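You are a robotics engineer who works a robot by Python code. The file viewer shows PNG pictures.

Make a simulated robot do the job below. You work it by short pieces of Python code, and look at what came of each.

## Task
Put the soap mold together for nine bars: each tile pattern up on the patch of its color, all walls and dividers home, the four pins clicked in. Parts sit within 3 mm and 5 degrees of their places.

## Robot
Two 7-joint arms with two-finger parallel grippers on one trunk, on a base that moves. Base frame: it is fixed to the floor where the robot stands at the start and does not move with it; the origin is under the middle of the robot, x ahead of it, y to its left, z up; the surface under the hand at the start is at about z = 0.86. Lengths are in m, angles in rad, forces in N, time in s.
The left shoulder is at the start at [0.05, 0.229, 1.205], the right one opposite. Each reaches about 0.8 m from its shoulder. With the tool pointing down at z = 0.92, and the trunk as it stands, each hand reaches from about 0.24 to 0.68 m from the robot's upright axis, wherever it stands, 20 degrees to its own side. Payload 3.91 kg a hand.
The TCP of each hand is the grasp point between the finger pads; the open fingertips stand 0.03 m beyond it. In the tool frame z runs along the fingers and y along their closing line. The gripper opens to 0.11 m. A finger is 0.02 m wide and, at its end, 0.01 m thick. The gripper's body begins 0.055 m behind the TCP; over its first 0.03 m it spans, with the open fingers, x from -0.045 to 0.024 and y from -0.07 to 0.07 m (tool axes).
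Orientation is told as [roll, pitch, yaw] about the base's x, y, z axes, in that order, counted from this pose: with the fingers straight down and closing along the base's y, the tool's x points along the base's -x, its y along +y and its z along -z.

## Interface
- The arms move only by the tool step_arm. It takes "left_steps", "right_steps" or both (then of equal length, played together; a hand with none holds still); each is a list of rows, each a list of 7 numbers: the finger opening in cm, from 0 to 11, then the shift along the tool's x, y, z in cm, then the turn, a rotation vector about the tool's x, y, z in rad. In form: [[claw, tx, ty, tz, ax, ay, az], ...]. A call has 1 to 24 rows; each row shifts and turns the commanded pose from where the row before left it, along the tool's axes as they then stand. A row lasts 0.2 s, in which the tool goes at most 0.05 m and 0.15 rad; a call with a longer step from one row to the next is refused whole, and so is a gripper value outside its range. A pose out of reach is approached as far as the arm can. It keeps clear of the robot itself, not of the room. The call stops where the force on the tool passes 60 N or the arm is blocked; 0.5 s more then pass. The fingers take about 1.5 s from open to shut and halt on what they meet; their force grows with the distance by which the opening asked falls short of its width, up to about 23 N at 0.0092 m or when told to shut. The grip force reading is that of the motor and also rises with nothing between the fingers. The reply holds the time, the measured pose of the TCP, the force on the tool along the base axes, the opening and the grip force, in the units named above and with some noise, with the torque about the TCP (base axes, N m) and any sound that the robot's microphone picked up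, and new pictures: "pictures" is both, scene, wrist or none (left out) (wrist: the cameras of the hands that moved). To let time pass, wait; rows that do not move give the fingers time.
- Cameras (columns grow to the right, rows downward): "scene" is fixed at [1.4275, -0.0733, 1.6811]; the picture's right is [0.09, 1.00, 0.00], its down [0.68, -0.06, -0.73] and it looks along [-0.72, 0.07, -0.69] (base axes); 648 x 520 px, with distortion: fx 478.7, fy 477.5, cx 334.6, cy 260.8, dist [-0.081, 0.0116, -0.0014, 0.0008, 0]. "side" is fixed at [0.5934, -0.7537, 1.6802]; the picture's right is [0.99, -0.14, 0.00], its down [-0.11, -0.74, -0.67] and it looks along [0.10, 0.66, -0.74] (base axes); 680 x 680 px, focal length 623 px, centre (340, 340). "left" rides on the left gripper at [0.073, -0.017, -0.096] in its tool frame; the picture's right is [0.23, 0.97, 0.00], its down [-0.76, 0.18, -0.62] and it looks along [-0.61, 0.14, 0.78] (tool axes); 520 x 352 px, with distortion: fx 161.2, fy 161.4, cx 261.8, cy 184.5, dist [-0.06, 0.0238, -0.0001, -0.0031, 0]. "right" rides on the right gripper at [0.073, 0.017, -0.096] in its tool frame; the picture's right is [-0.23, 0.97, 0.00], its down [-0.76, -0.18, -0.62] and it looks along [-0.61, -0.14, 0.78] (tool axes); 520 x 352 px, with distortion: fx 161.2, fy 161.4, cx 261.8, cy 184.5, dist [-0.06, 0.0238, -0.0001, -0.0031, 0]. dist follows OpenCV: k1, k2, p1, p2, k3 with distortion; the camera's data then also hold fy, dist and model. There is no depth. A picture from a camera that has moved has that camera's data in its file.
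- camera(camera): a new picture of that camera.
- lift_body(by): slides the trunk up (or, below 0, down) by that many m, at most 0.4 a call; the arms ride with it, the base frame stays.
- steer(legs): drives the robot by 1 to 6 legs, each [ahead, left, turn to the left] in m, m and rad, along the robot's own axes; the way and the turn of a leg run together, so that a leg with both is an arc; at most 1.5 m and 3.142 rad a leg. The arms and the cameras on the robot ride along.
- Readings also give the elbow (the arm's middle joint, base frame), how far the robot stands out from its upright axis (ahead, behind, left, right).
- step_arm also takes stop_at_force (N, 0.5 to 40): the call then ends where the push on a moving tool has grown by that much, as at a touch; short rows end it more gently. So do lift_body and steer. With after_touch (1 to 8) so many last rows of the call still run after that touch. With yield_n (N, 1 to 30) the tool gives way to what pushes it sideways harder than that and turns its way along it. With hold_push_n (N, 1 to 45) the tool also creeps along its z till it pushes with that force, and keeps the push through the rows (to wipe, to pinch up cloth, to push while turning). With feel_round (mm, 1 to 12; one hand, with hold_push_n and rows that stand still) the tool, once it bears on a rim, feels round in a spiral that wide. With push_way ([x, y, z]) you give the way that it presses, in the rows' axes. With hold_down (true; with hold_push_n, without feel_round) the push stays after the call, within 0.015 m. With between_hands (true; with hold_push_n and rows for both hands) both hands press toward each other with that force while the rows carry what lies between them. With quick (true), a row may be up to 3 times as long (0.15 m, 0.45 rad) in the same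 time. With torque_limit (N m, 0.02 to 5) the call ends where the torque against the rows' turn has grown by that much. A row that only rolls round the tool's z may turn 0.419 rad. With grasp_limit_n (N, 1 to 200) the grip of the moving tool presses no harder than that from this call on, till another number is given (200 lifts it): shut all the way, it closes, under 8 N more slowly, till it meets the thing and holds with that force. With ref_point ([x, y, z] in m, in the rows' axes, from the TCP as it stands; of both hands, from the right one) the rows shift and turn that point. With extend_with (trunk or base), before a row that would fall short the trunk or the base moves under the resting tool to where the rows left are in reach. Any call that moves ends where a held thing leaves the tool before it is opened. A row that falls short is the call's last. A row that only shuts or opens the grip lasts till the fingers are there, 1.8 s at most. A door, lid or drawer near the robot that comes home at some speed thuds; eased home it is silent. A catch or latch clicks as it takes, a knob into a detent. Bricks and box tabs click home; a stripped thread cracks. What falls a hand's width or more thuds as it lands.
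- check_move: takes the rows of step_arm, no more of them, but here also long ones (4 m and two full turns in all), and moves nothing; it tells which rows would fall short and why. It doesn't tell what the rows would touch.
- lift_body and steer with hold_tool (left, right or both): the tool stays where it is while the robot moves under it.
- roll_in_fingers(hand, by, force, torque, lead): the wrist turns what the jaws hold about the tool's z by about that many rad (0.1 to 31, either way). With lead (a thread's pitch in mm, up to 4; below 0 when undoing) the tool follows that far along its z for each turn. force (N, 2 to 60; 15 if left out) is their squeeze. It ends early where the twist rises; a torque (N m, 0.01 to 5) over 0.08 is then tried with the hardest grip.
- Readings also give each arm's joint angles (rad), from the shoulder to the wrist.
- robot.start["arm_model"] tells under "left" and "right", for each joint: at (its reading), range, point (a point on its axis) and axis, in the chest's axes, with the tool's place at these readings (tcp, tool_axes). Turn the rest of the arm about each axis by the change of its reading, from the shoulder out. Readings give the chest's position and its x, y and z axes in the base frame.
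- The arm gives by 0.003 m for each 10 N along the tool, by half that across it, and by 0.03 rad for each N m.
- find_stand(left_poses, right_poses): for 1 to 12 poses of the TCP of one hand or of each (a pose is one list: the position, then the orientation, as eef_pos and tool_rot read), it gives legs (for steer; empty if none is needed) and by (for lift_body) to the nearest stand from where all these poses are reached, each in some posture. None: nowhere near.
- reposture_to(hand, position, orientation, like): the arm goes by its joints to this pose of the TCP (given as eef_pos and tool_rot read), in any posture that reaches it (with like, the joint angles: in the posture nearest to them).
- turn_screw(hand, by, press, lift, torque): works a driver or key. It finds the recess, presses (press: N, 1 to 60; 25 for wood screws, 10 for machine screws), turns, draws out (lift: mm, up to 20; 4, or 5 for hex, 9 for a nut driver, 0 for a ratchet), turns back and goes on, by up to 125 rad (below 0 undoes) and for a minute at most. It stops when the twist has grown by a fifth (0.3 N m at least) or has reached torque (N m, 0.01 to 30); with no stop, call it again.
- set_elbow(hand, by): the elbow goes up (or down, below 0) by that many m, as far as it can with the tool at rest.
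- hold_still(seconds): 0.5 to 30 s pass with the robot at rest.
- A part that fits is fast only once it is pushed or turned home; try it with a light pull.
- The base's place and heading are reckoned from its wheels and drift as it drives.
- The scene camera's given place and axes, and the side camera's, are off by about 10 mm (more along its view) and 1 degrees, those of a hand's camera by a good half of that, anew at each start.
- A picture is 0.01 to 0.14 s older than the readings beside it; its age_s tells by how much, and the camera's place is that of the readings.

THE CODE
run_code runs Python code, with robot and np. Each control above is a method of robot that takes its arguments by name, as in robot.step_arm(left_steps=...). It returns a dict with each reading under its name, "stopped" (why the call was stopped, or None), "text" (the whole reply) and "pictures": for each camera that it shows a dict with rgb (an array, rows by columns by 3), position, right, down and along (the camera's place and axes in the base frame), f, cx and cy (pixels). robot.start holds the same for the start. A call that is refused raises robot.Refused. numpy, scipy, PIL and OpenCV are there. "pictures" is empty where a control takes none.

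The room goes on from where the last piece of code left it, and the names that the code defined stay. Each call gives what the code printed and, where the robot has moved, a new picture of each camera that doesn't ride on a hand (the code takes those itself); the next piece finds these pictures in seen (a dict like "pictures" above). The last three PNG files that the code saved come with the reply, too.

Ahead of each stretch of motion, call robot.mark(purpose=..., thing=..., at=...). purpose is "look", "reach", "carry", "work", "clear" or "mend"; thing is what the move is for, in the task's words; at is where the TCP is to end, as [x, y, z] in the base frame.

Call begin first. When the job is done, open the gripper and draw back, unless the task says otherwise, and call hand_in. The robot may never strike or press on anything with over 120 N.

Request:
begin()

```text
The code runs in /workdir/runs/start0.
t: 0.0
left_eef_pos: [0.4367, 0.3381, 1.0796]
left_tool_rot: [0.0, -0.001, 0.001]
left_wrist_force: [-0.4, 0.0, 0.4]
left_torque: [-0.01, 0.01, -0.01]
left_gripper_width: 0.11
left_grasp_force: 0.1
left_joint angles: [-0.66, 2.189, 0.574, 1.817, 2.004, -1.297, 0.552]
left_elbow: [0.1786, 0.4743, 1.3447]
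right_eef_pos: [0.4105, -0.0717, 1.1727]
right_tool_rot: [-0.001, 0.0, 0.001]
right_wrist_force: [-0.4, 0.2, 0.3]
right_torque: [0.01, -0.01, 0.0]
right_gripper_width: 0.1102
right_grasp_force: 0.0
right_joint angles: [1.691, 0.419, -1.208, 1.738, -1.382, 1.955, -1.765]
right_elbow: [0.3375, -0.3382, 1.2468]
trunk travel left (down, up): [-0.425, 0.078]
robot x, y, heading: [-0.0007, 0.0001, -0.003]
stands out: [0.483, 0.295, 0.549, 0.403]
chest position: [-0.0007, -0.0, 1.2055]
chest axes: [[1.0, 0.0, 0.0], [0.0, 1.0, 0.0], [0.0, 0.0, 1.0]]
at 0 s; pictures: scene, side
```

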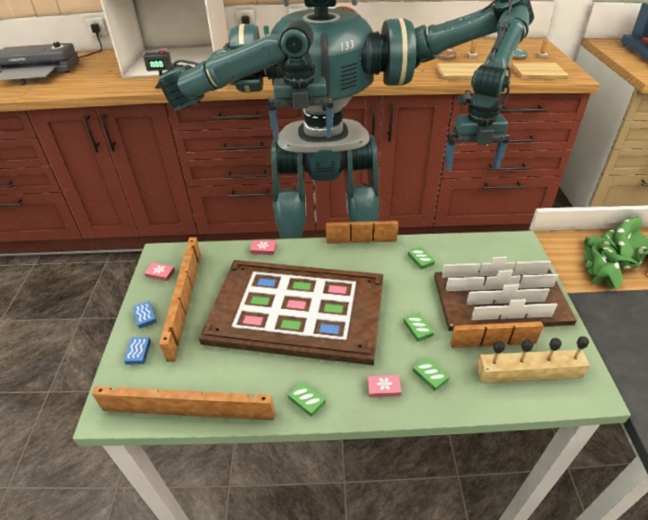

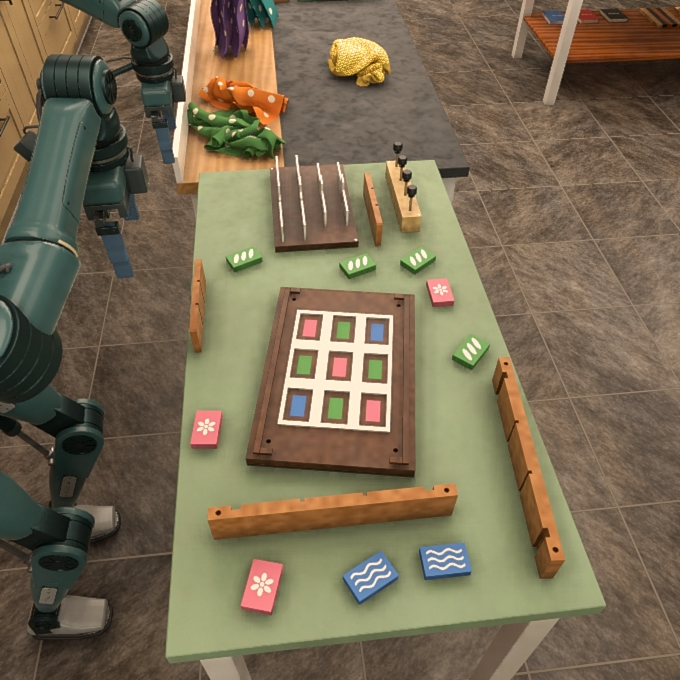

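```python
import cv2, json, os
from PIL import Image
print(os.getcwd())
st=robot.start
for k,v in st.items():
    if k=='pictures':
        for c,p in v.items():
            print(c,{kk:(vv.shape if kk=='rgb' else vv) for kk,vv in p.items()})
    elif k!='text': print(k,v)
def save(name,img,box=None,s=1):
    if box is not None:
        x0,y0,x1,y1=box; img=img[y0:y1,x0:x1]
    im=cv2.resize(img,None,fx=s,fy=s,interpolation=cv2.INTER_CUBIC)
    Image.fromarray(im).save(name)
P0=st['pictures']
save('a.png',P0['scene']['rgb'],(60,200,640,450),3)
save('b.png',P0['side']['rgb'],(170,140,520,400),4)
save('c.png',P0['side']['rgb'],(170,340,600,640),3)
```

```text
/workdir/runs/start0
stopped None
t 0.0
left_eef_pos [0.4367, 0.3381, 1.0796]
left_tool_rot [0.0, -0.001, 0.001]
left_wrist_force [-0.4, 0.0, 0.4]
left_torque [-0.01, 0.01, -0.01]
left_gripper_width 0.11
left_grasp_force 0.1
left_joint angles [-0.66, 2.189, 0.574, 1.817, 2.004, -1.297, 0.552]
left_elbow [0.1786, 0.4743, 1.3447]
right_eef_pos [0.4105, -0.0717, 1.1727]
right_tool_rot [-0.001, 0.0, 0.001]
right_wrist_force [-0.4, 0.2, 0.3]
right_torque [0.01, -0.01, 0.0]
right_gripper_width 0.1102
right_grasp_force 0.0
right_joint angles [1.691, 0.419, -1.208, 1.738, -1.382, 1.955, -1.765]
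right_elbow [0.3375, -0.3382, 1.2468]
trunk travel left (down, up) [-0.425, 0.078]
robot x, y, heading [-0.0007, 0.0001, -0.003]
stands out [0.483, 0.295, 0.549, 0.403]
chest position [-0.0007, -0.0, 1.2055]
chest axes [[1.0, 0.0, 0.0], [0.0, 1.0, 0.0], [0.0, 0.0, 1.0]]
scene {'position': array([ 1.4275, -0.0733,  1.6811]), 'right': array([0.0906, 0.9959, 0.    ]), 'down': array([ 0.6833, -0.0622, -0.7275]), 'along': array([-0.7245,  0.0659, -0.6861]), 'f': 478.7, 'cx': 334.6, 'cy': 260.8, 'fy': 477.5, 'dist': array([-0.081 ,  0.0116, -0.0014,  0.0008,  0.    ]), 'model': 'radial', 'age_s': 0.098, 'rgb': (520, 648, 3)}
right {'position': array([ 0.3389, -0.0531,  1.2693]), 'right': array([2.270e-01, 9.739e-01, 5.000e-04]), 'down': array([ 0.7613, -0.1778,  0.6236]), 'along': array([ 0.6074, -0.1411, -0.7817]), 'f': 161.2, 'cx': 261.8, 'cy': 184.5, 'fy': 161.4, 'dist': array([-0.06  ,  0.0238, -0.0001, -0.0031,  0.    ]), 'model': 'radial', 'age_s': 0.097, 'rgb': (352, 520, 3)}
left {'position': array([0.363 , 0.3223, 1.1742]), 'right': array([-2.279e-01,  9.736e-01, -3.000e-04]), 'down': array([0.7605, 0.1783, 0.6244]), 'along': array([ 0.608 ,  0.1421, -0.7811]), 'f': 161.2, 'cx': 261.8, 'cy': 184.5, 'fy': 161.4, 'dist': array([-0.06  ,  0.0238, -0.0001, -0.0031,  0.    ]), 'model': 'radial', 'age_s': 0.096, 'rgb': (352, 520, 3)}
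side {'position': array([ 0.5934, -0.7537,  1.6802]), 'right': array([ 0.9895, -0.1448,  0.    ]), 'down': array([-0.1078, -0.7367, -0.6675]), 'along': array([ 0.0967,  0.6605, -0.7446]), 'f': 622.6, 'cx': 340.0, 'cy': 340.0, 'age_s': 0.11, 'rgb': (680, 680, 3)}
arm_model {'left': {'at': [-0.66008, 2.18934, 0.57474, 1.81654, 2.00364, -1.29591, 0.55222], 'range': [[-1.15192, 2.96706], [-0.40143, 2.56563], [-2.56563, 2.56563], [0.03491, 2.51327], [-2.86234, 2.86234], [-2.00713, 2.00713], [-3.00197, 3.00197]], 'point': [[0.05, 0.1646, 0.0], [0.05, 0.229, 0.0], [0.0831, 0.3048, 0.0426], [0.1789, 0.4753, 0.1387], [0.2691, 0.4412, 0.1207], [0.4364, 0.3384, 0.0654], [0.4364, 0.3384, 0.0104]], 'axis': [[0.0, -1.0, 0.0], [0.79, 0.0, -0.6132], [-0.3555, -0.8148, -0.458], [0.0102, 0.4866, -0.8736], [-0.82, 0.504, 0.2712], [-0.5237, -0.8519, -0.0004], [-0.0004, -0.0003, 1.0]], 'slides': [False, False, False, False, False, False, False], 'tcp': [0.4364, 0.3384, -0.1246], 'tool_axes': [[-1.0, -0.0009, -0.0004], [-0.0009, 1.0, 0.0003], [0.0004, 0.0003, -1.0]]}, 'right': {'at': [1.69087, 0.41958, -1.20794, 1.73905, -1.3816, 1.95425, -1.76505], 'range': [[-1.15192, 2.96706], [-0.40143, 2.56563], [-2.56563, 2.56563], [0.03491, 2.51327], [-2.86234, 2.86234], [-2.00713, 2.00713], [-3.00197, 3.00197]], 'point': [[0.05, -0.1646, 0.0], [0.05, -0.229, 0.0], [0.1343, -0.2669, 0.0102], [0.3378, -0.3382, 0.0419], [0.374, -0.2561, 0.0813], [0.4105, -0.0704, 0.1576], [0.4105, -0.0704, 0.1026]], 'axis': [[0.0, -1.0, 0.0], [0.1198, 0.0, -0.9928], [0.9067, -0.4074, 0.1094], [-0.2556, -0.3242, 0.9108], [0.1791, 0.9099, 0.3741], [-0.9812, 0.1932, 0.0], [0.0, 0.0, -1.0]], 'slides': [False, False, False, False, False, False, False], 'tcp': [0.4105, -0.0704, -0.0324], 'tool_axes': [[-1.0, 0.0001, 0.0], [0.0001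, 1.0, 0.0], [0.0, 0.0, -1.0]]}}
at 0 s; pictures: a.png, b.png, c.png
```

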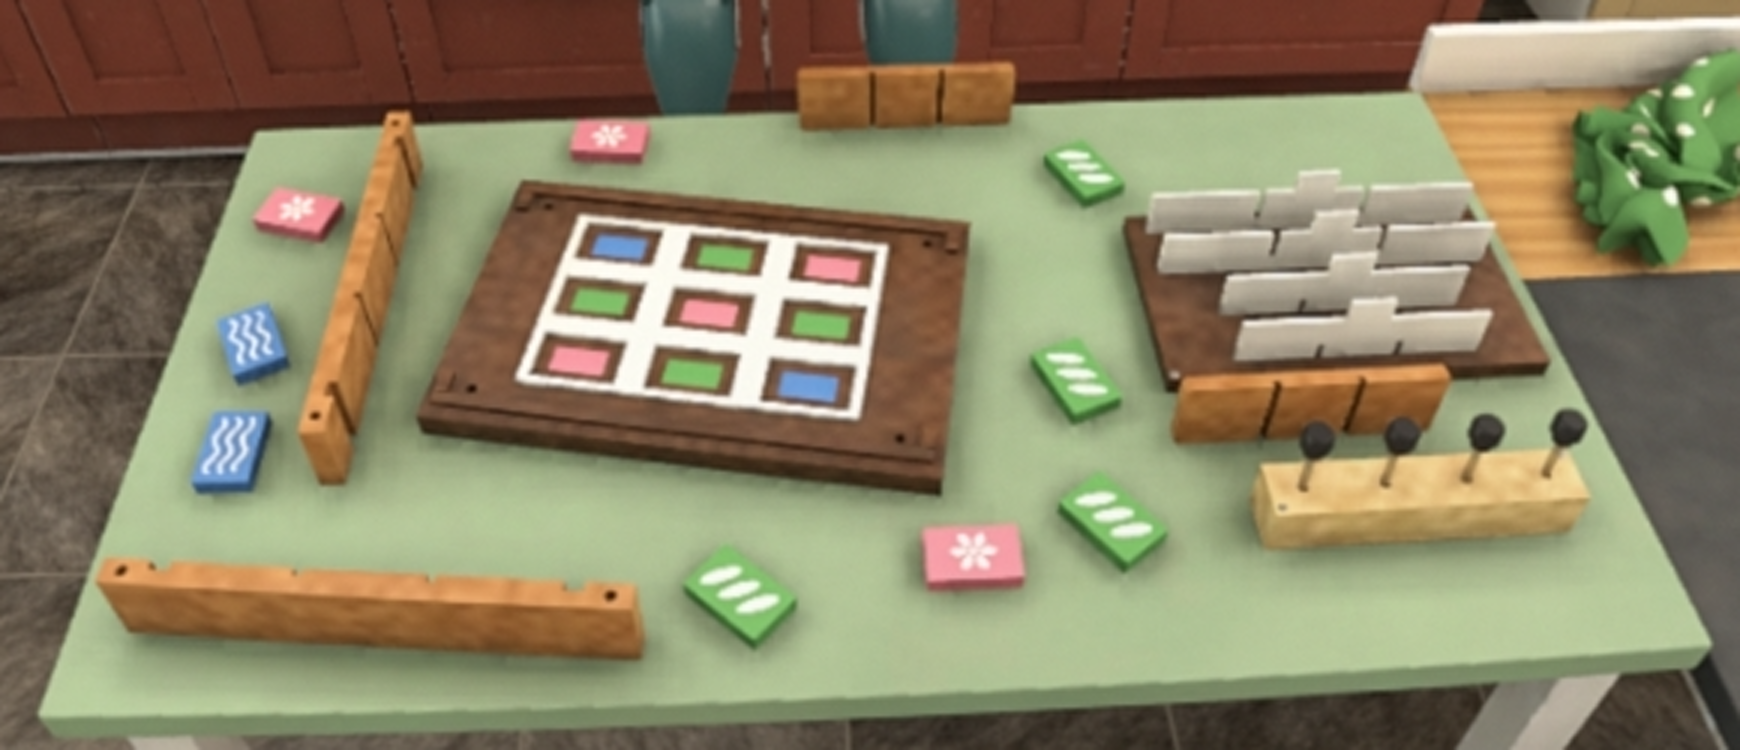

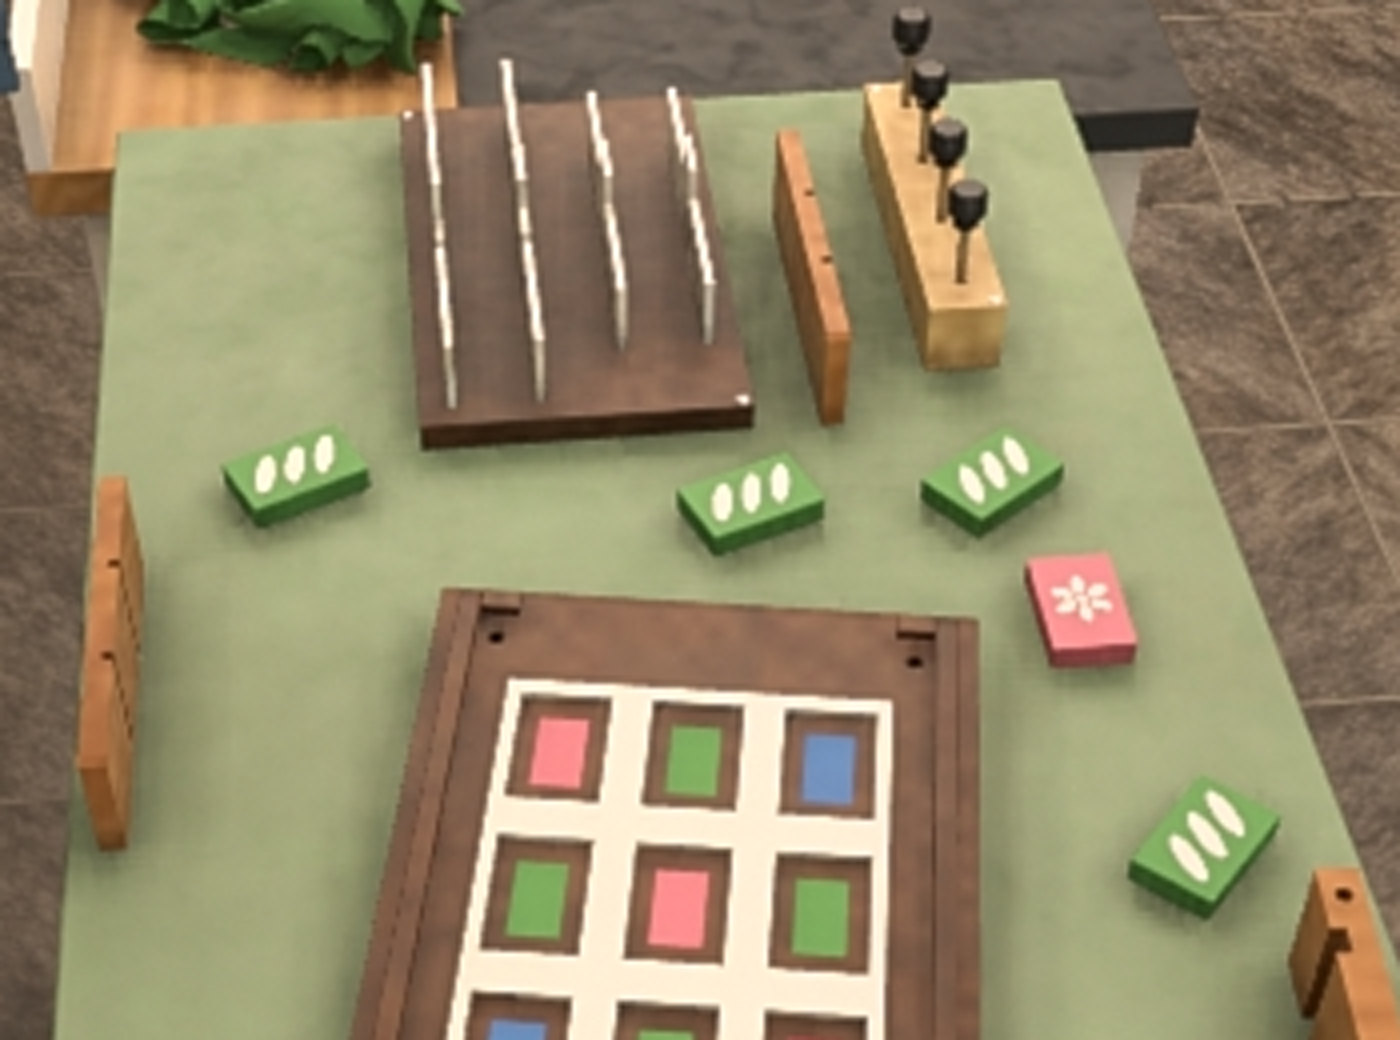

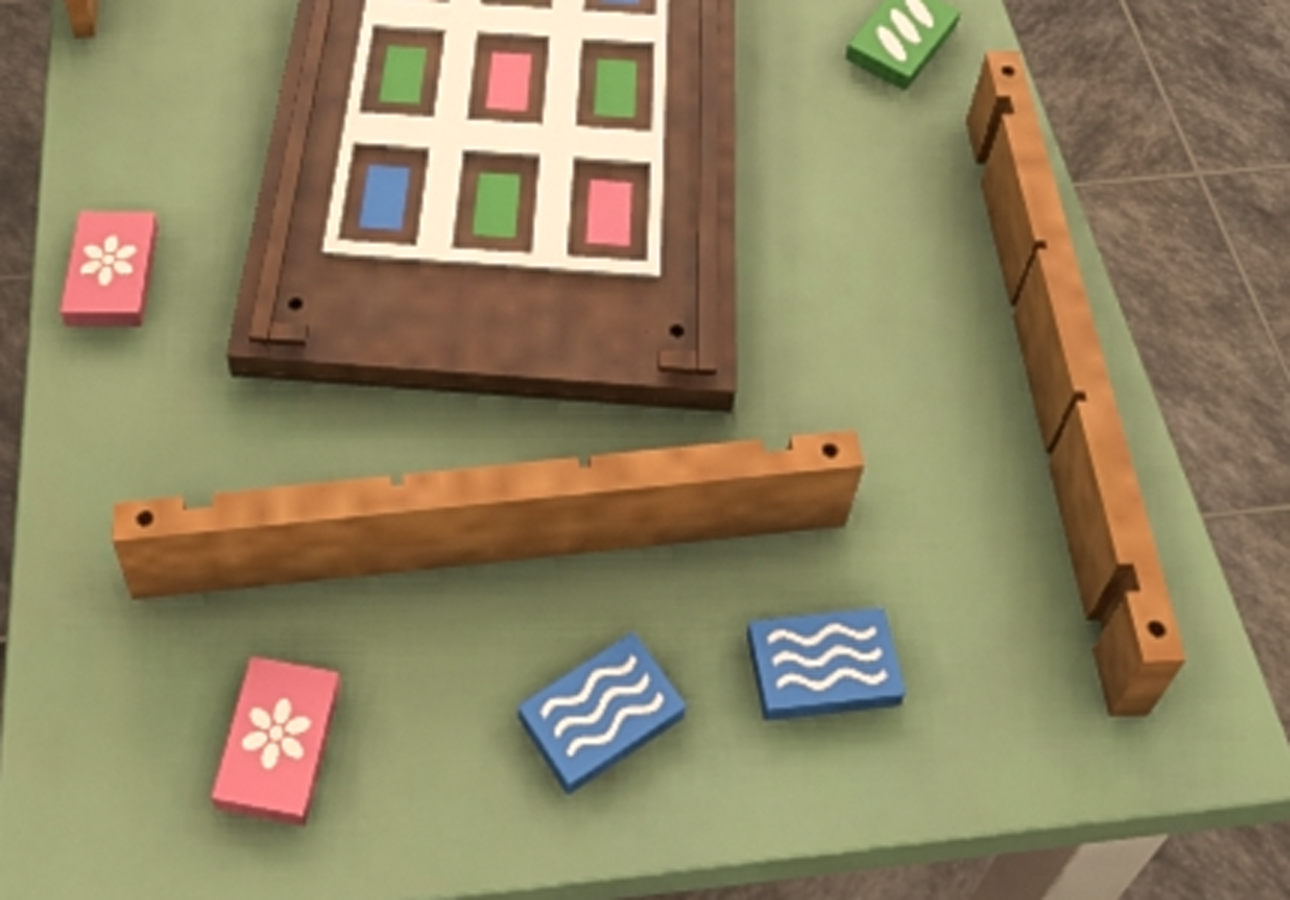

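```python
import time
def grab(cam,n=6):
    ps=[]
    for i in range(n):
        r=robot.camera(camera=cam); ps.append(r['pictures'][cam])
    p=dict(ps[-1]); p['rgb']=np.clip(np.mean([q['rgb'].astype(np.float32) for q in ps],0)+0.5,0,255).astype(np.uint8)
    p['f32']=np.mean([q['rgb'].astype(np.float32) for q in ps],0)
    p['all']=[{k:v for k,v in q.items() if k!='rgb'} for q in ps]
    p['r']={k:v for k,v in r.items() if k not in('pictures',)}
    return p
t0=time.time()
G0={c:grab(c,6) for c in ['scene','side','left','right']}
print(time.time()-t0)
print(G0['right']['r']['text'])
for q in G0['right']['all']: print(q['position'],q['right'],q['down'])
save('a.png',G0['left']['rgb'],None,3)
save('b.png',G0['right']['rgb'],None,3)
save('c.png',G0['scene']['rgb'],(400,230,620,400),7)
```

```text
13.899445533752441
taken
[ 0.3389 -0.0531  1.2693] [2.270e-01 9.739e-01 5.000e-04] [ 0.7613 -0.1778  0.6236]
[ 0.3389 -0.0531  1.2693] [2.270e-01 9.739e-01 5.000e-04] [ 0.7613 -0.1778  0.6236]
[ 0.3389 -0.0531  1.2693] [2.270e-01 9.739e-01 5.000e-04] [ 0.7613 -0.1778  0.6236]
[ 0.3389 -0.0531  1.2693] [2.270e-01 9.739e-01 5.000e-04] [ 0.7613 -0.1778  0.6236]
[ 0.3389 -0.0531  1.2693] [2.270e-01 9.739e-01 5.000e-04] [ 0.7613 -0.1778  0.6236]
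[ 0.3389 -0.0531  1.2693] [2.270e-01 9.739e-01 5.000e-04] [ 0.7613 -0.1778  0.6236]
at 0 s; pictures: a.png, b.png, c.png
```

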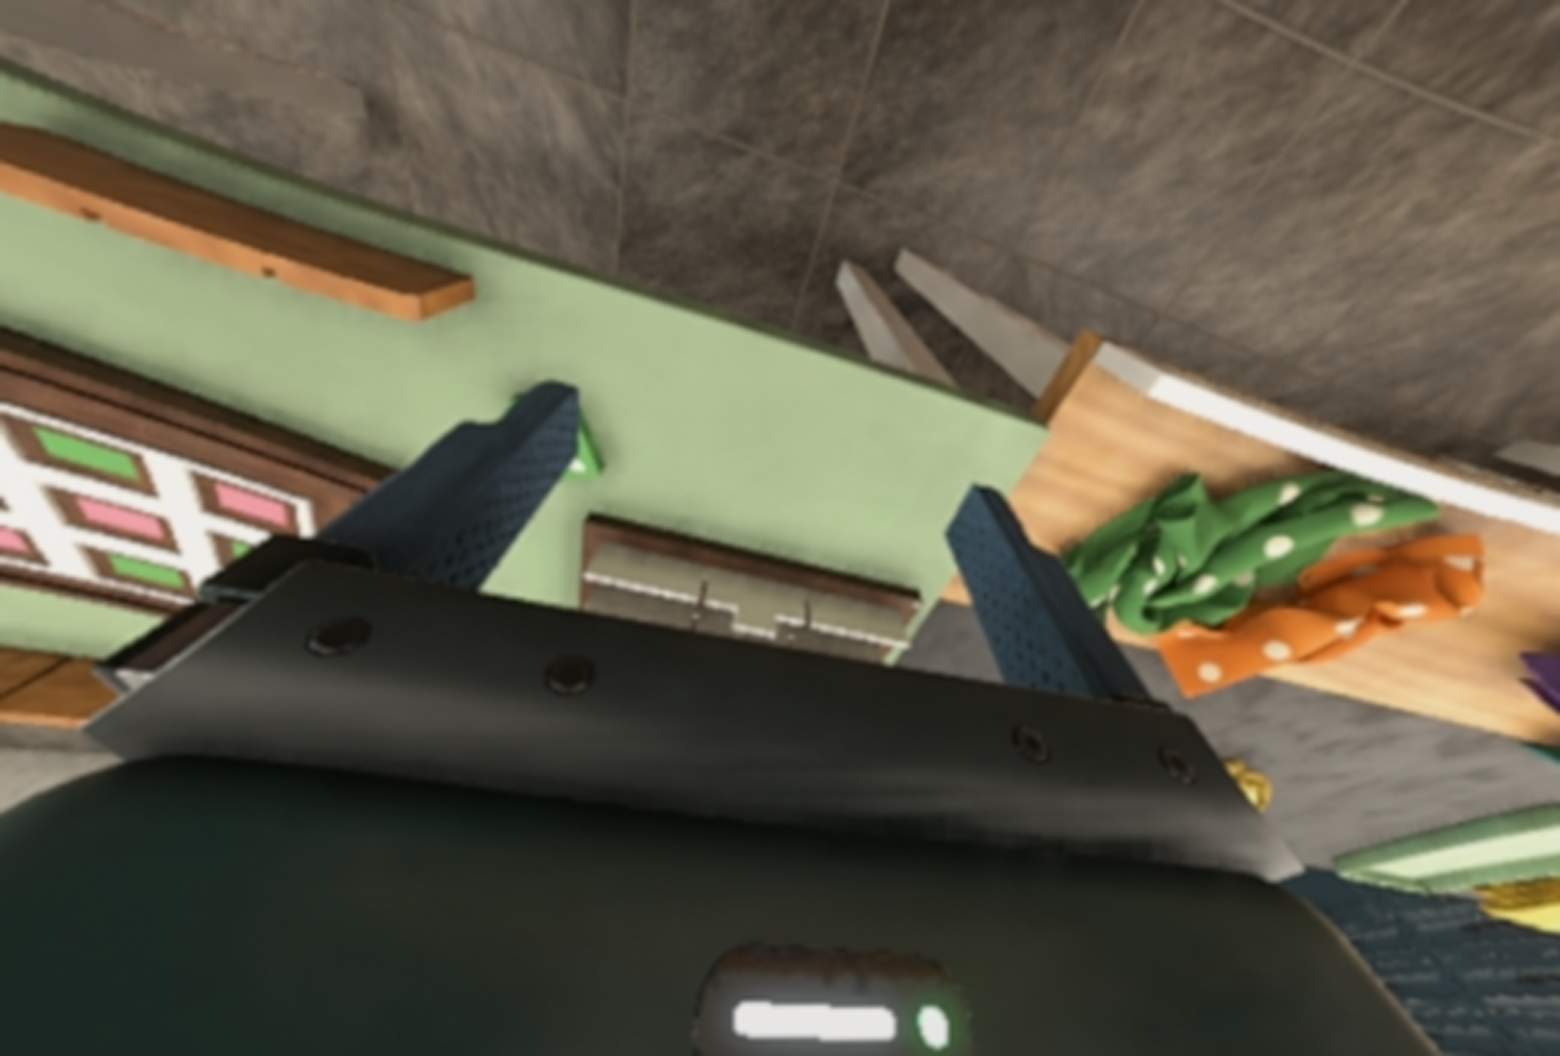

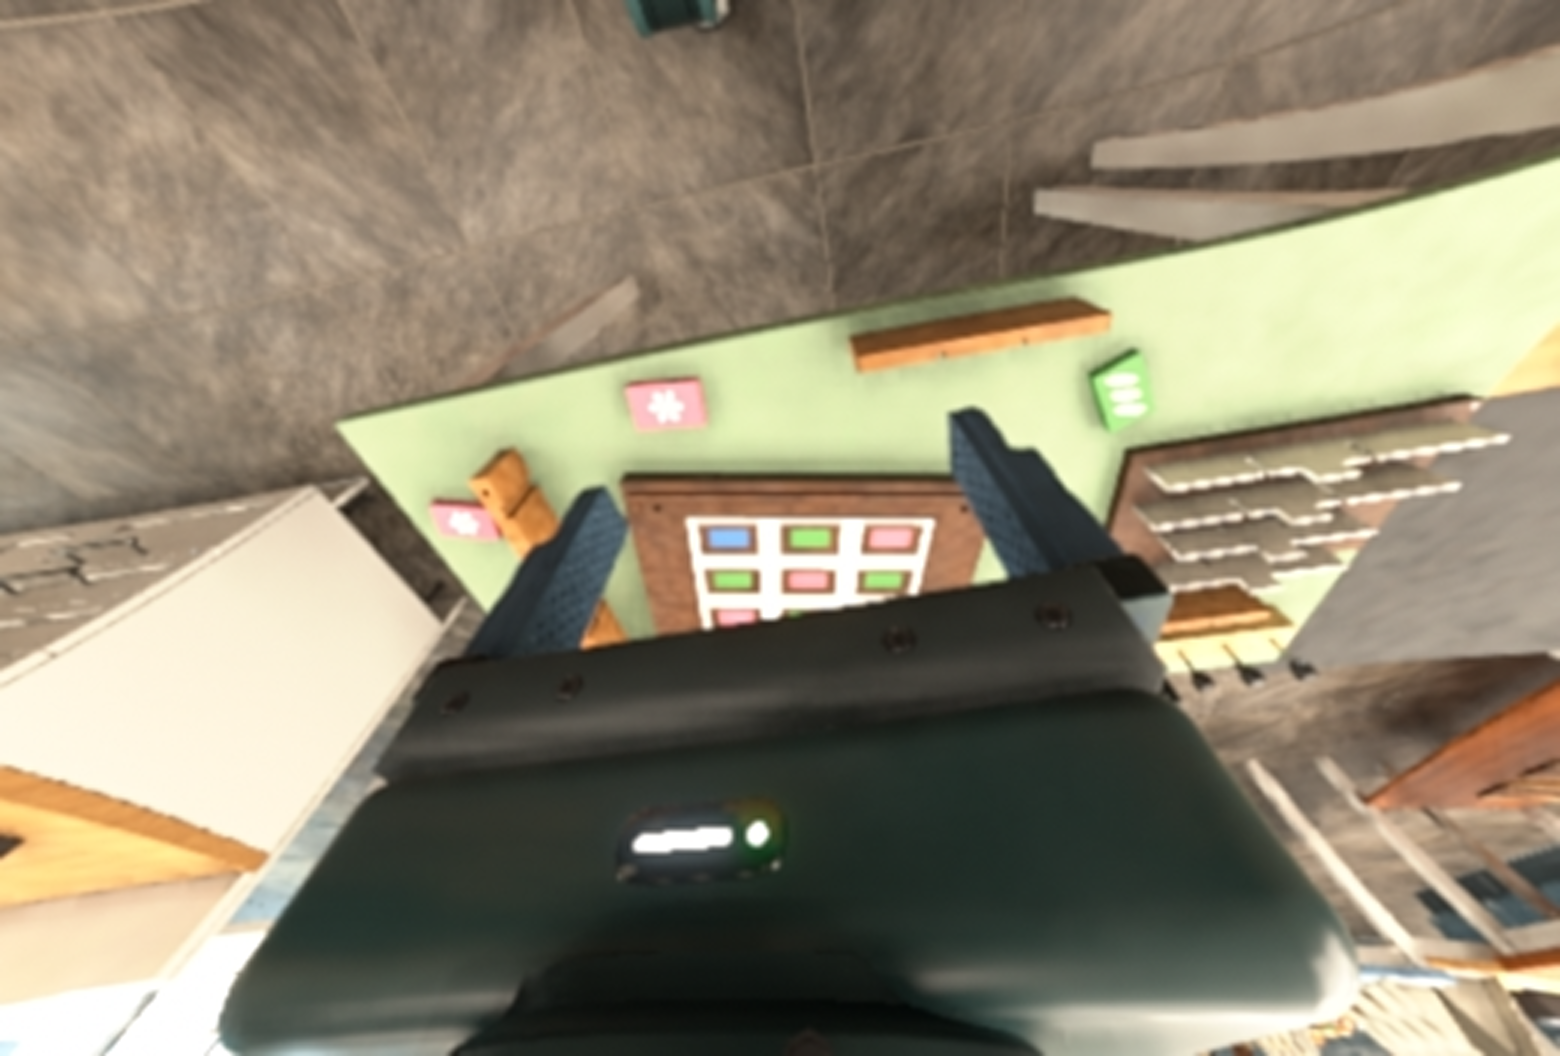

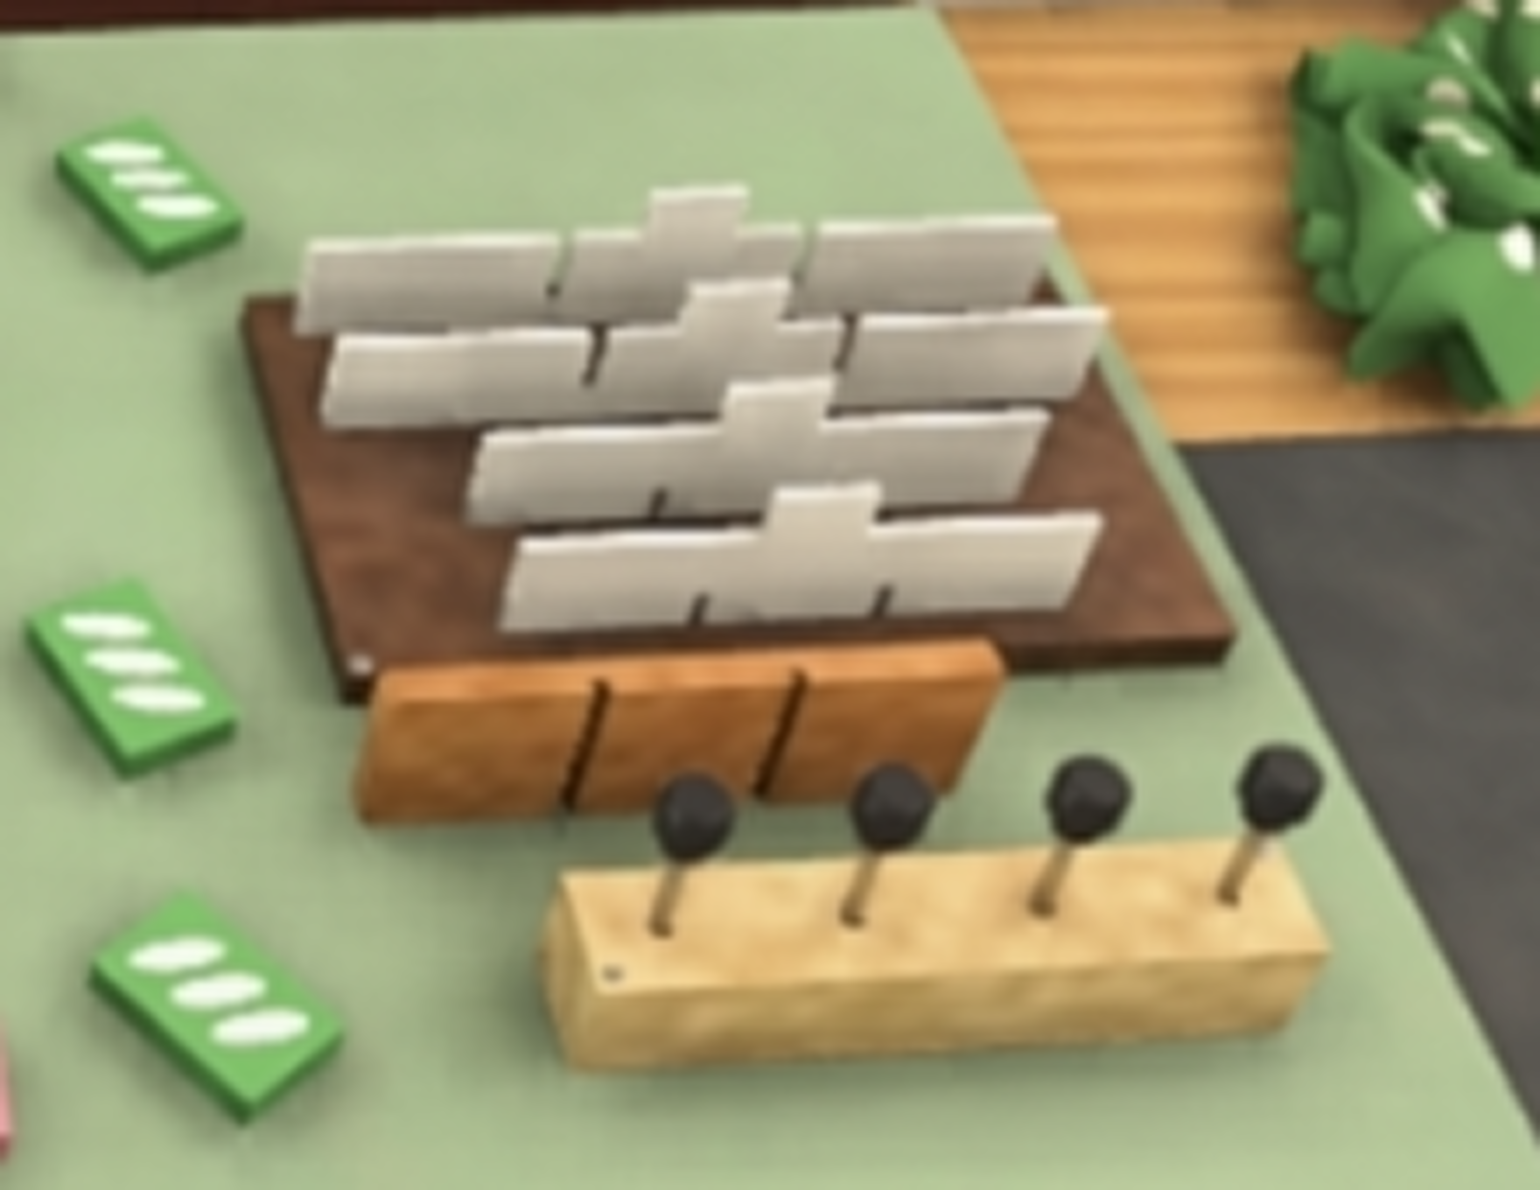

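```python
from scipy.spatial.transform import Rotation as Rot
from scipy.optimize import least_squares
from scipy import ndimage as ndi
from PIL import ImageDraw
class Cam:
    def __init__(s,p=None,pos=None,R=None):
        s.f=p['f']; s.fy=p.get('fy',p['f']); s.cx=p['cx']; s.cy=p['cy']; s.d=np.array(p.get('dist',np.zeros(5)),float)
        s.p={k:p[k] for k in('f','fy','cx','cy','dist') if k in p}
        s.pos=np.array(p['position'] if pos is None else pos,float)
        if R is None:
            R=np.array([p['right'],p['down'],p['along']],float).T
            U,_,Vt=np.linalg.svd(R); R=U@Vt
        s.R=R
    def moved(s,d):
        return Cam(s.p,s.pos+d[:3],Rot.from_rotvec(d[3:6]).as_matrix()@s.R)
    def proj(s,X):
        X=np.asarray(X,float); c=(X-s.pos)@s.R
        x=c[...,0]/c[...,2]; y=c[...,1]/c[...,2]; k1,k2,p1,p2,k3=s.d
        r2=x*x+y*y; g=1+k1*r2+k2*r2*r2+k3*r2**3
        xd=x*g+2*p1*x*y+p2*(r2+2*x*x); yd=y*g+p1*(r2+2*y*y)+2*p2*x*y
        return np.stack([s.f*xd+s.cx,s.fy*yd+s.cy],-1)
    def ray(s,uv):
        uv=np.asarray(uv,float); xd=(uv[...,0]-s.cx)/s.f; yd=(uv[...,1]-s.cy)/s.fy
        x=xd.copy(); y=yd.copy(); k1,k2,p1,p2,k3=s.d
        for i in range(30):
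            r2=x*x+y*y; g=1+k1*r2+k2*r2*r2+k3*r2**3
            x,y=(xd-2*p1*x*y-p2*(r2+2*x*x))/g,(yd-p1*(r2+2*y*y)-2*p2*x*y)/g
        d=np.stack([x,y,np.ones_like(x)],-1)@s.R.T
        return d/np.linalg.norm(d,axis=-1,keepdims=True)
    def onz(s,uv,z):
        d=s.ray(uv); t=(z-s.pos[2])/d[...,2]; return s.pos+d*t[...,None]
def tri(obs):
    A=np.zeros((3,3)); b=np.zeros(3)
    for c,uv in obs:
        d=c.ray(uv); M=np.eye(3)-np.outer(d,d); A+=M; b+=M@c.pos
    return np.linalg.solve(A,b)
def zoom(name,img,box,s,pts=None,lines=None,tick=10,gam=1.0):
    x0,y0,x1,y1=[int(v) for v in box]
    x0=max(x0,0);y0=max(y0,0);x1=min(x1,img.shape[1]);y1=min(y1,img.shape[0])
    c=img[y0:y1,x0:x1].astype(np.float32)
    c=cv2.resize(c,None,fx=s,fy=s,interpolation=cv2.INTER_CUBIC)
    c=(np.clip(c/255,0,1)**gam*255).astype(np.uint8)
    im=Image.fromarray(c); D=ImageDraw.Draw(im)
    T=lambda u,v:((u-x0+0.5)*s-0.5,(v-y0+0.5)*s-0.5)
    if tick:
        for u in range(-(-x0//tick)*tick,x1,tick):
            a=T(u,0)[0]; D.line([(a,0),(a,8)],fill=(255,255,0)); D.text((a+2,8),str(u),fill=(255,255,0))
        for v in range(-(-y0//tick)*tick,y1,tick):
            a=T(0,v)[1]; D.line([(0,a),(8,a)],fill=(255,255,0)); D.text((10,a-5),str(v),fill=(255,255,0))
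    for L in (lines or []):
        D.line([T(*q) for q in L],fill=(0,255,255),width=1)
    if pts is not None:
        for q in pts:
            a,b=T(q[0],q[1]); D.line([(a-4,b),(a+4,b)],fill=(255,0,0)); D.line([(a,b-4),(a,b+4)],fill=(255,0,0))
    if name: im.save(name)
    return im
C0={c:Cam(G0[c]) for c in G0}
zoom('a.png',G0['side']['rgb'],(235,275,425,485),7,gam=0.7)
zoom('b.png',G0['scene']['rgb'],(190,250,395,372),8,gam=0.7)
zoom('c.png',G0['right']['rgb'],(130,90,400,230),6)
```

```text
at 0 s; pictures: a.png, b.png, c.png
```

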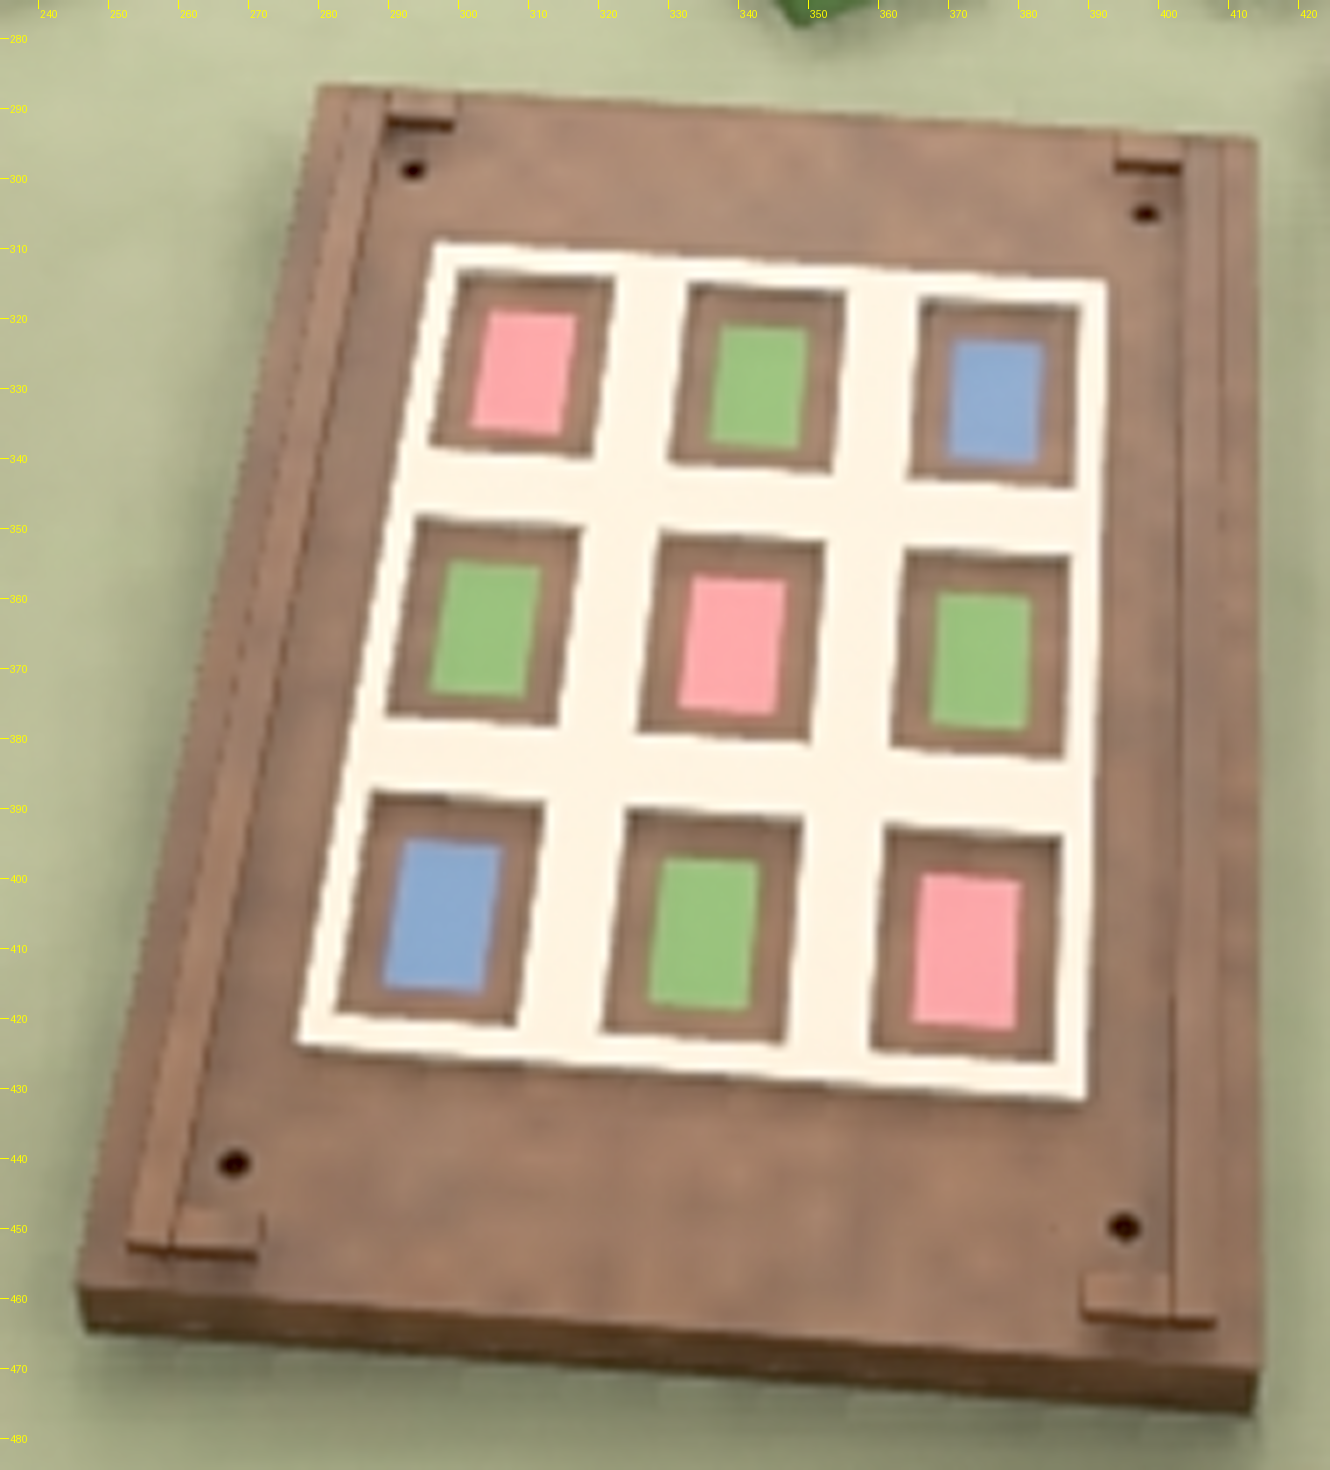

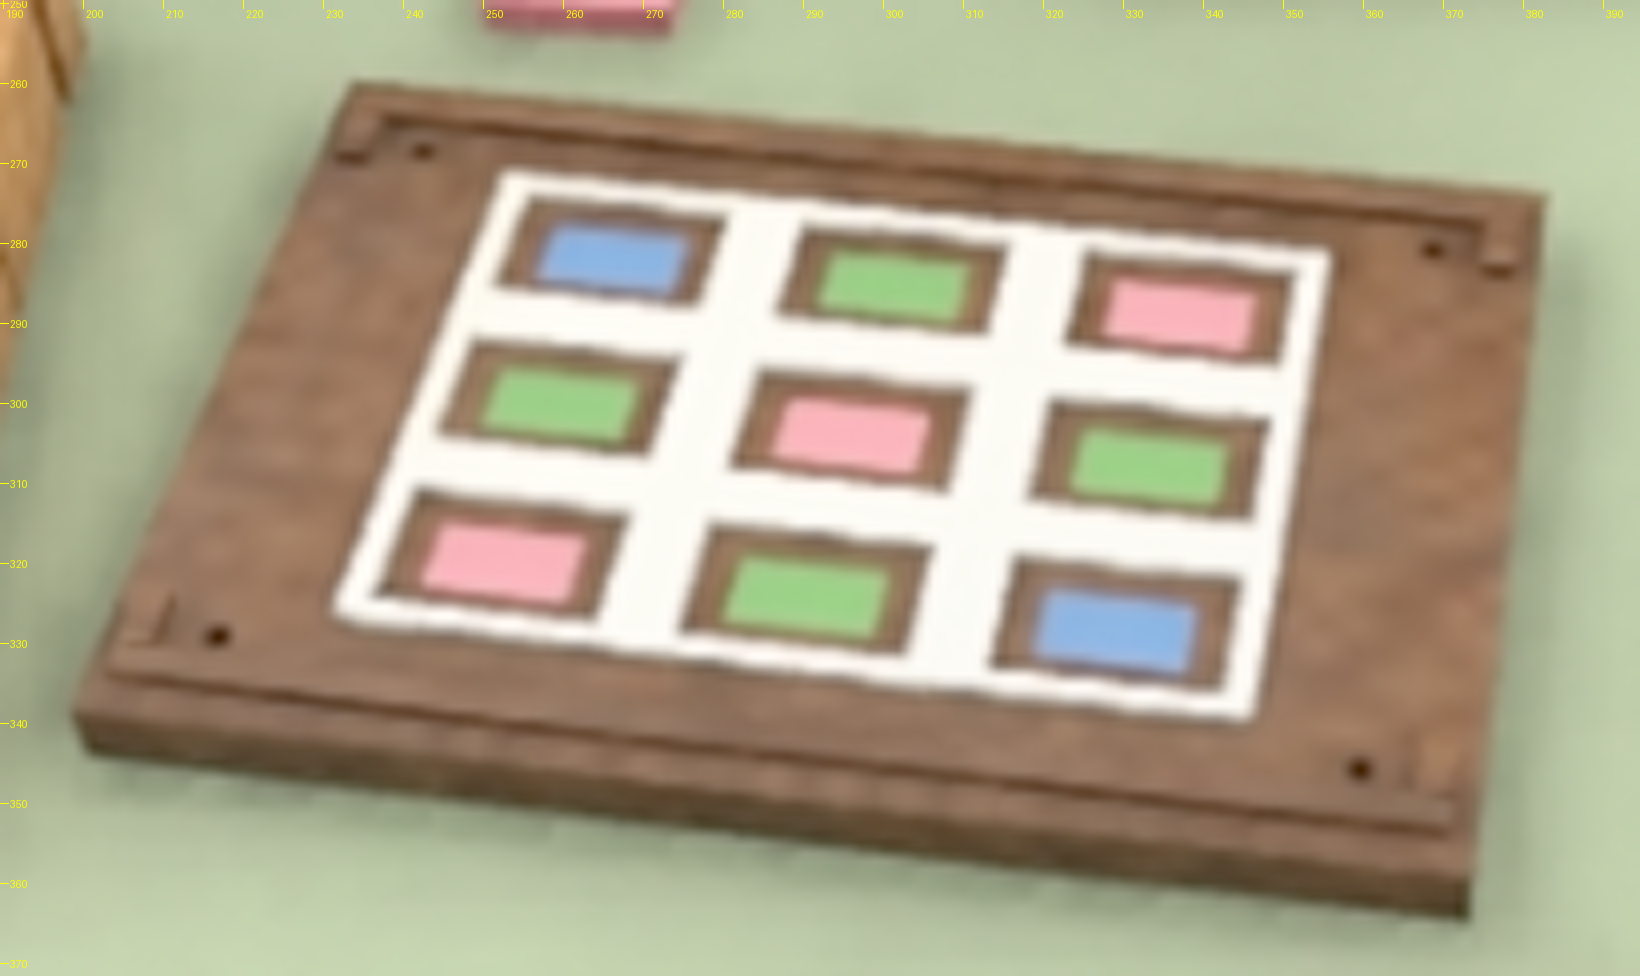

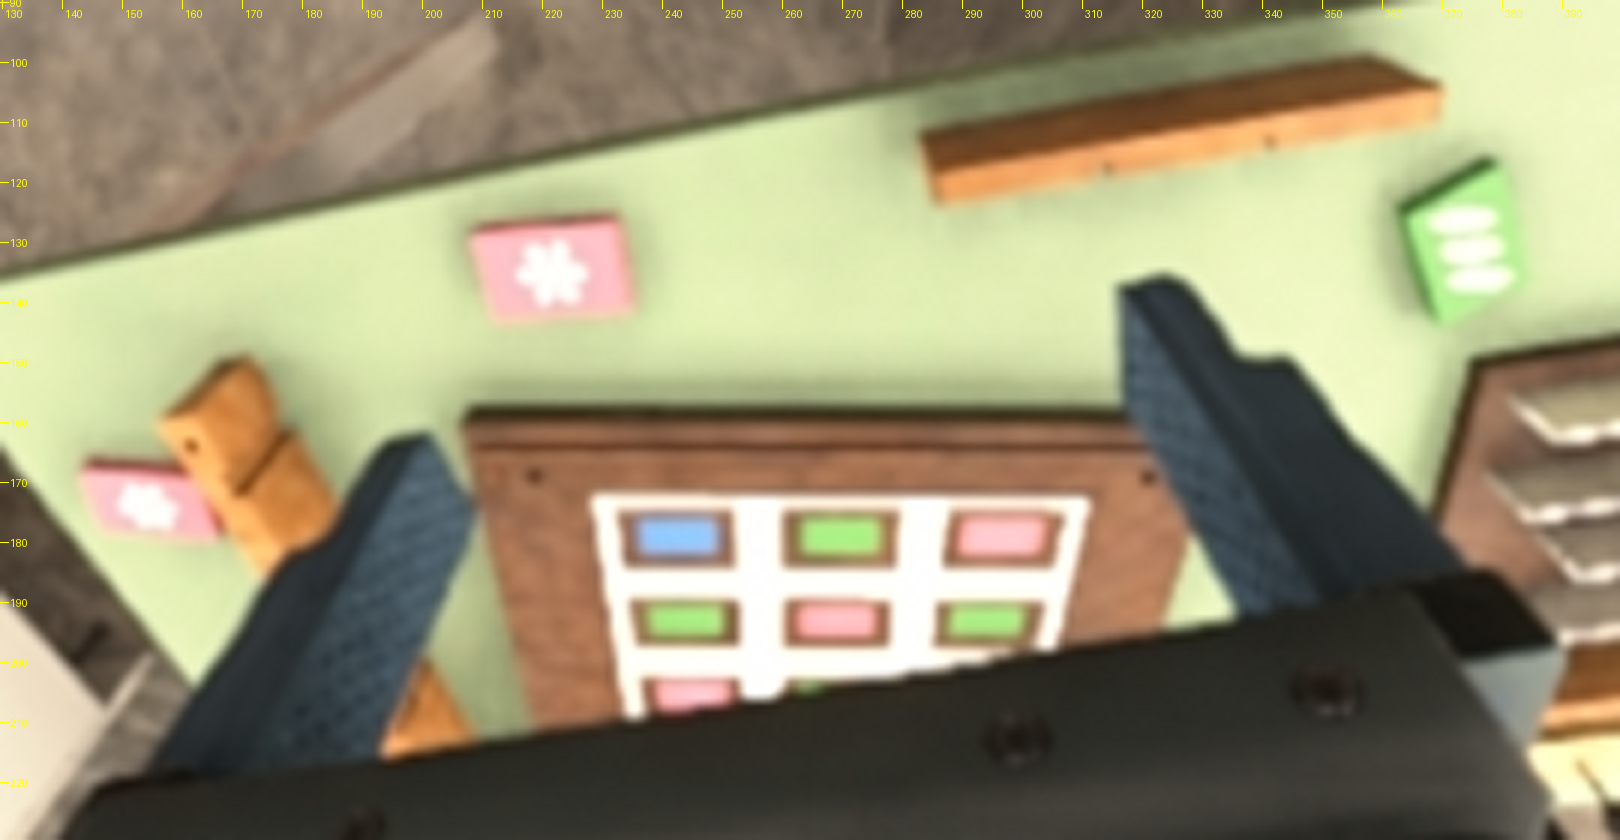

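```python
def blob(img,uv,r,thr=0.5,dark=False):
    # centroid of the region similar in colour to the centre
    u,v=int(round(uv[0])),int(round(uv[1]))
    S=4
    x0,y0=max(u-r,0),max(v-r,0)
    c=img[y0:v+r+1,x0:u+r+1].astype(np.float32)
    c=cv2.resize(c,None,fx=S,fy=S,interpolation=cv2.INTER_CUBIC)
    cu,cv_=int((uv[0]-x0+.5)*S),int((uv[1]-y0+.5)*S)
    if dark:
        g=c.sum(2); bg=np.median(np.r_[g[0],g[-1],g[:,0],g[:,-1]]); 
        w=np.clip((bg-g)/(bg-g.min())-0.35,0,None)
        l,n=ndi.label(w>0); k=l.flat[np.argmin(g)]; w=w*(l==k)
    else:
        ref=c[cv_-2:cv_+3,cu-2:cu+3].mean((0,1)); d=np.linalg.norm(c-ref,axis=2)
        l,n=ndi.label(d<thr); w=(l==l[cv_,cu]).astype(float)
    yy,xx=np.indices(w.shape)
    return np.array([x0+((xx*w).sum()/w.sum()+.5)/S-.5,y0+((yy*w).sum()/w.sum()+.5)/S-.5])
obs={}
def add(n,c,uv): obs.setdefault(n,{})[c]=np.array(uv,float)
zs=lambda a,b:(235+(a+.5)/7-.5,275+(b+.5)/7-.5)
zc=lambda a,b:(190+(a+.5)/8-.5,250+(b+.5)/8-.5)
zr=lambda a,b:(130+(a+.5)/6-.5,90+(b+.5)/6-.5)
sd={(0,0):(442,915),(1,0):(705,933),(2,0):(966,950),(0,1):(485,628),(1,1):(732,645),(2,1):(980,660),(0,2):(524,372),(1,2):(759,386),(2,2):(995,402)}
sc={(0,0):(612,260),(0,1):(893,287),(0,2):(1180,315),(1,0):(560,404),(1,1):(852,435),(1,2):(1150,467),(2,0):(504,562),(2,1):(806,597),(2,2):(1115,632)}
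rr={(0,0):(678,536),(0,1):(840,535),(0,2):(1002,535),(1,0):(686,620),(1,1):(836,620),(1,2):(986,620)}
for k in sd: add('p%d%d'%k,'side',blob(G0['side']['f32'],zs(*sd[k]),15,45))
for k in sc: add('p%d%d'%k,'scene',blob(G0['scene']['f32'],zc(*sc[k]),14,45))
for k in rr: add('p%d%d'%k,'right',blob(G0['right']['f32'],zr(*rr[k]),10,50))
for k,q in {(0,1):(88,452),(0,2):(250,505),(1,1):(120,517),(2,1):(148,570)}.items(): add('p%d%d'%k,'left',blob(G0['left']['f32'],(q[0]/3,q[1]/3),25,45))
for n,q in {'h00':(234,1163),'h10':(1124,1226),'h01':(413,169),'h11':(1146,213)}.items(): add(n,'side',blob(G0['side']['f32'],zs(*q),4,dark=True))
for n,q in {'h00':(422,152),'h10':(217,636),'h01':(1432,249),'h11':(1359,769)}.items(): add(n,'scene',blob(G0['scene']['f32'],zc(*q),2,dark=True))
for n,q in {'h00':(534,475),'h01':(1148,476)}.items(): add(n,'right',blob(G0['right']['f32'],zr(*q),2,dark=True))
for n,o in obs.items():
    X=tri([(C0[c],uv) for c,uv in o.items() if c in('side','scene')])
    print(n,X.round(4),{c:(C0[c].proj(X)-uv).round(1) for c,uv in o.items()})
zoom('a.png',G0['side']['rgb'],(160,140,470,320),5)
zoom('b.png',G0['side']['rgb'],(160,470,620,680),4)
zoom('c.png',G0['scene']['rgb'],(60,210,350,460),5)
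```

```text
p00 [ 0.6143 -0.1614  0.8597] {'side': array([1.9, 2.2]), 'scene': array([ 1.2, -1.5]), 'right': array([ 5.4, -2.9])}
p10 [ 0.6731 -0.1758  0.8608] {'side': array([1.9, 2.1]), 'scene': array([ 1.3, -1.5]), 'right': array([ 4.8, -1.8])}
p20 [ 0.7319 -0.1898  0.8616] {'side': array([2. , 2.1]), 'scene': array([ 1.4, -1.6])}
p01 [ 0.6332 -0.0777  0.8598] {'side': array([1.7, 2.1]), 'scene': array([ 1.2, -1.5]), 'right': array([ 5.7, -3. ]), 'left': array([31.8,  6. ])}
p11 [ 0.6921 -0.0921  0.8606] {'side': array([1.8, 2.1]), 'scene': array([ 1.3, -1.6]), 'right': array([ 5.2, -2. ]), 'left': array([27.1,  4.4])}
p21 [ 0.7509 -0.1063  0.8614] {'side': array([1.9, 2.1]), 'scene': array([ 1.4, -1.7]), 'left': array([24.2,  3.7])}
p02 [0.6522 0.0059 0.8596] {'side': array([1.7, 2.1]), 'scene': array([ 1.2, -1.7]), 'right': array([ 6.3, -3.2]), 'left': array([22.8,  3.1])}
p12 [ 0.711  -0.0085  0.8601] {'side': array([1.7, 2.1]), 'scene': array([ 1.3, -1.7]), 'right': array([ 5.8, -1.9])}
p22 [ 0.7698 -0.0225  0.8608] {'side': array([1.8, 2.1]), 'scene': array([ 1.4, -1.8])}
h00 [ 0.5621 -0.2209  0.8593] {'side': array([1.9, 2.2]), 'scene': array([ 1.1, -1.4]), 'right': array([ 5.2, -3.1])}
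h10 [ 0.7527 -0.2671  0.8626] {'side': array([2.1, 2.1]), 'scene': array([ 1.5, -1.5])}
h01 [0.6311 0.0845 0.8589] {'side': array([1.6, 2.1]), 'scene': array([ 1.2, -1.7]), 'right': array([ 7. , -3.8])}
h11 [0.8219 0.0379 0.8609] {'side': array([1.8, 2.1]), 'scene': array([ 1.5, -2. ])}
at 0 s; pictures: a.png, b.png, c.png
```

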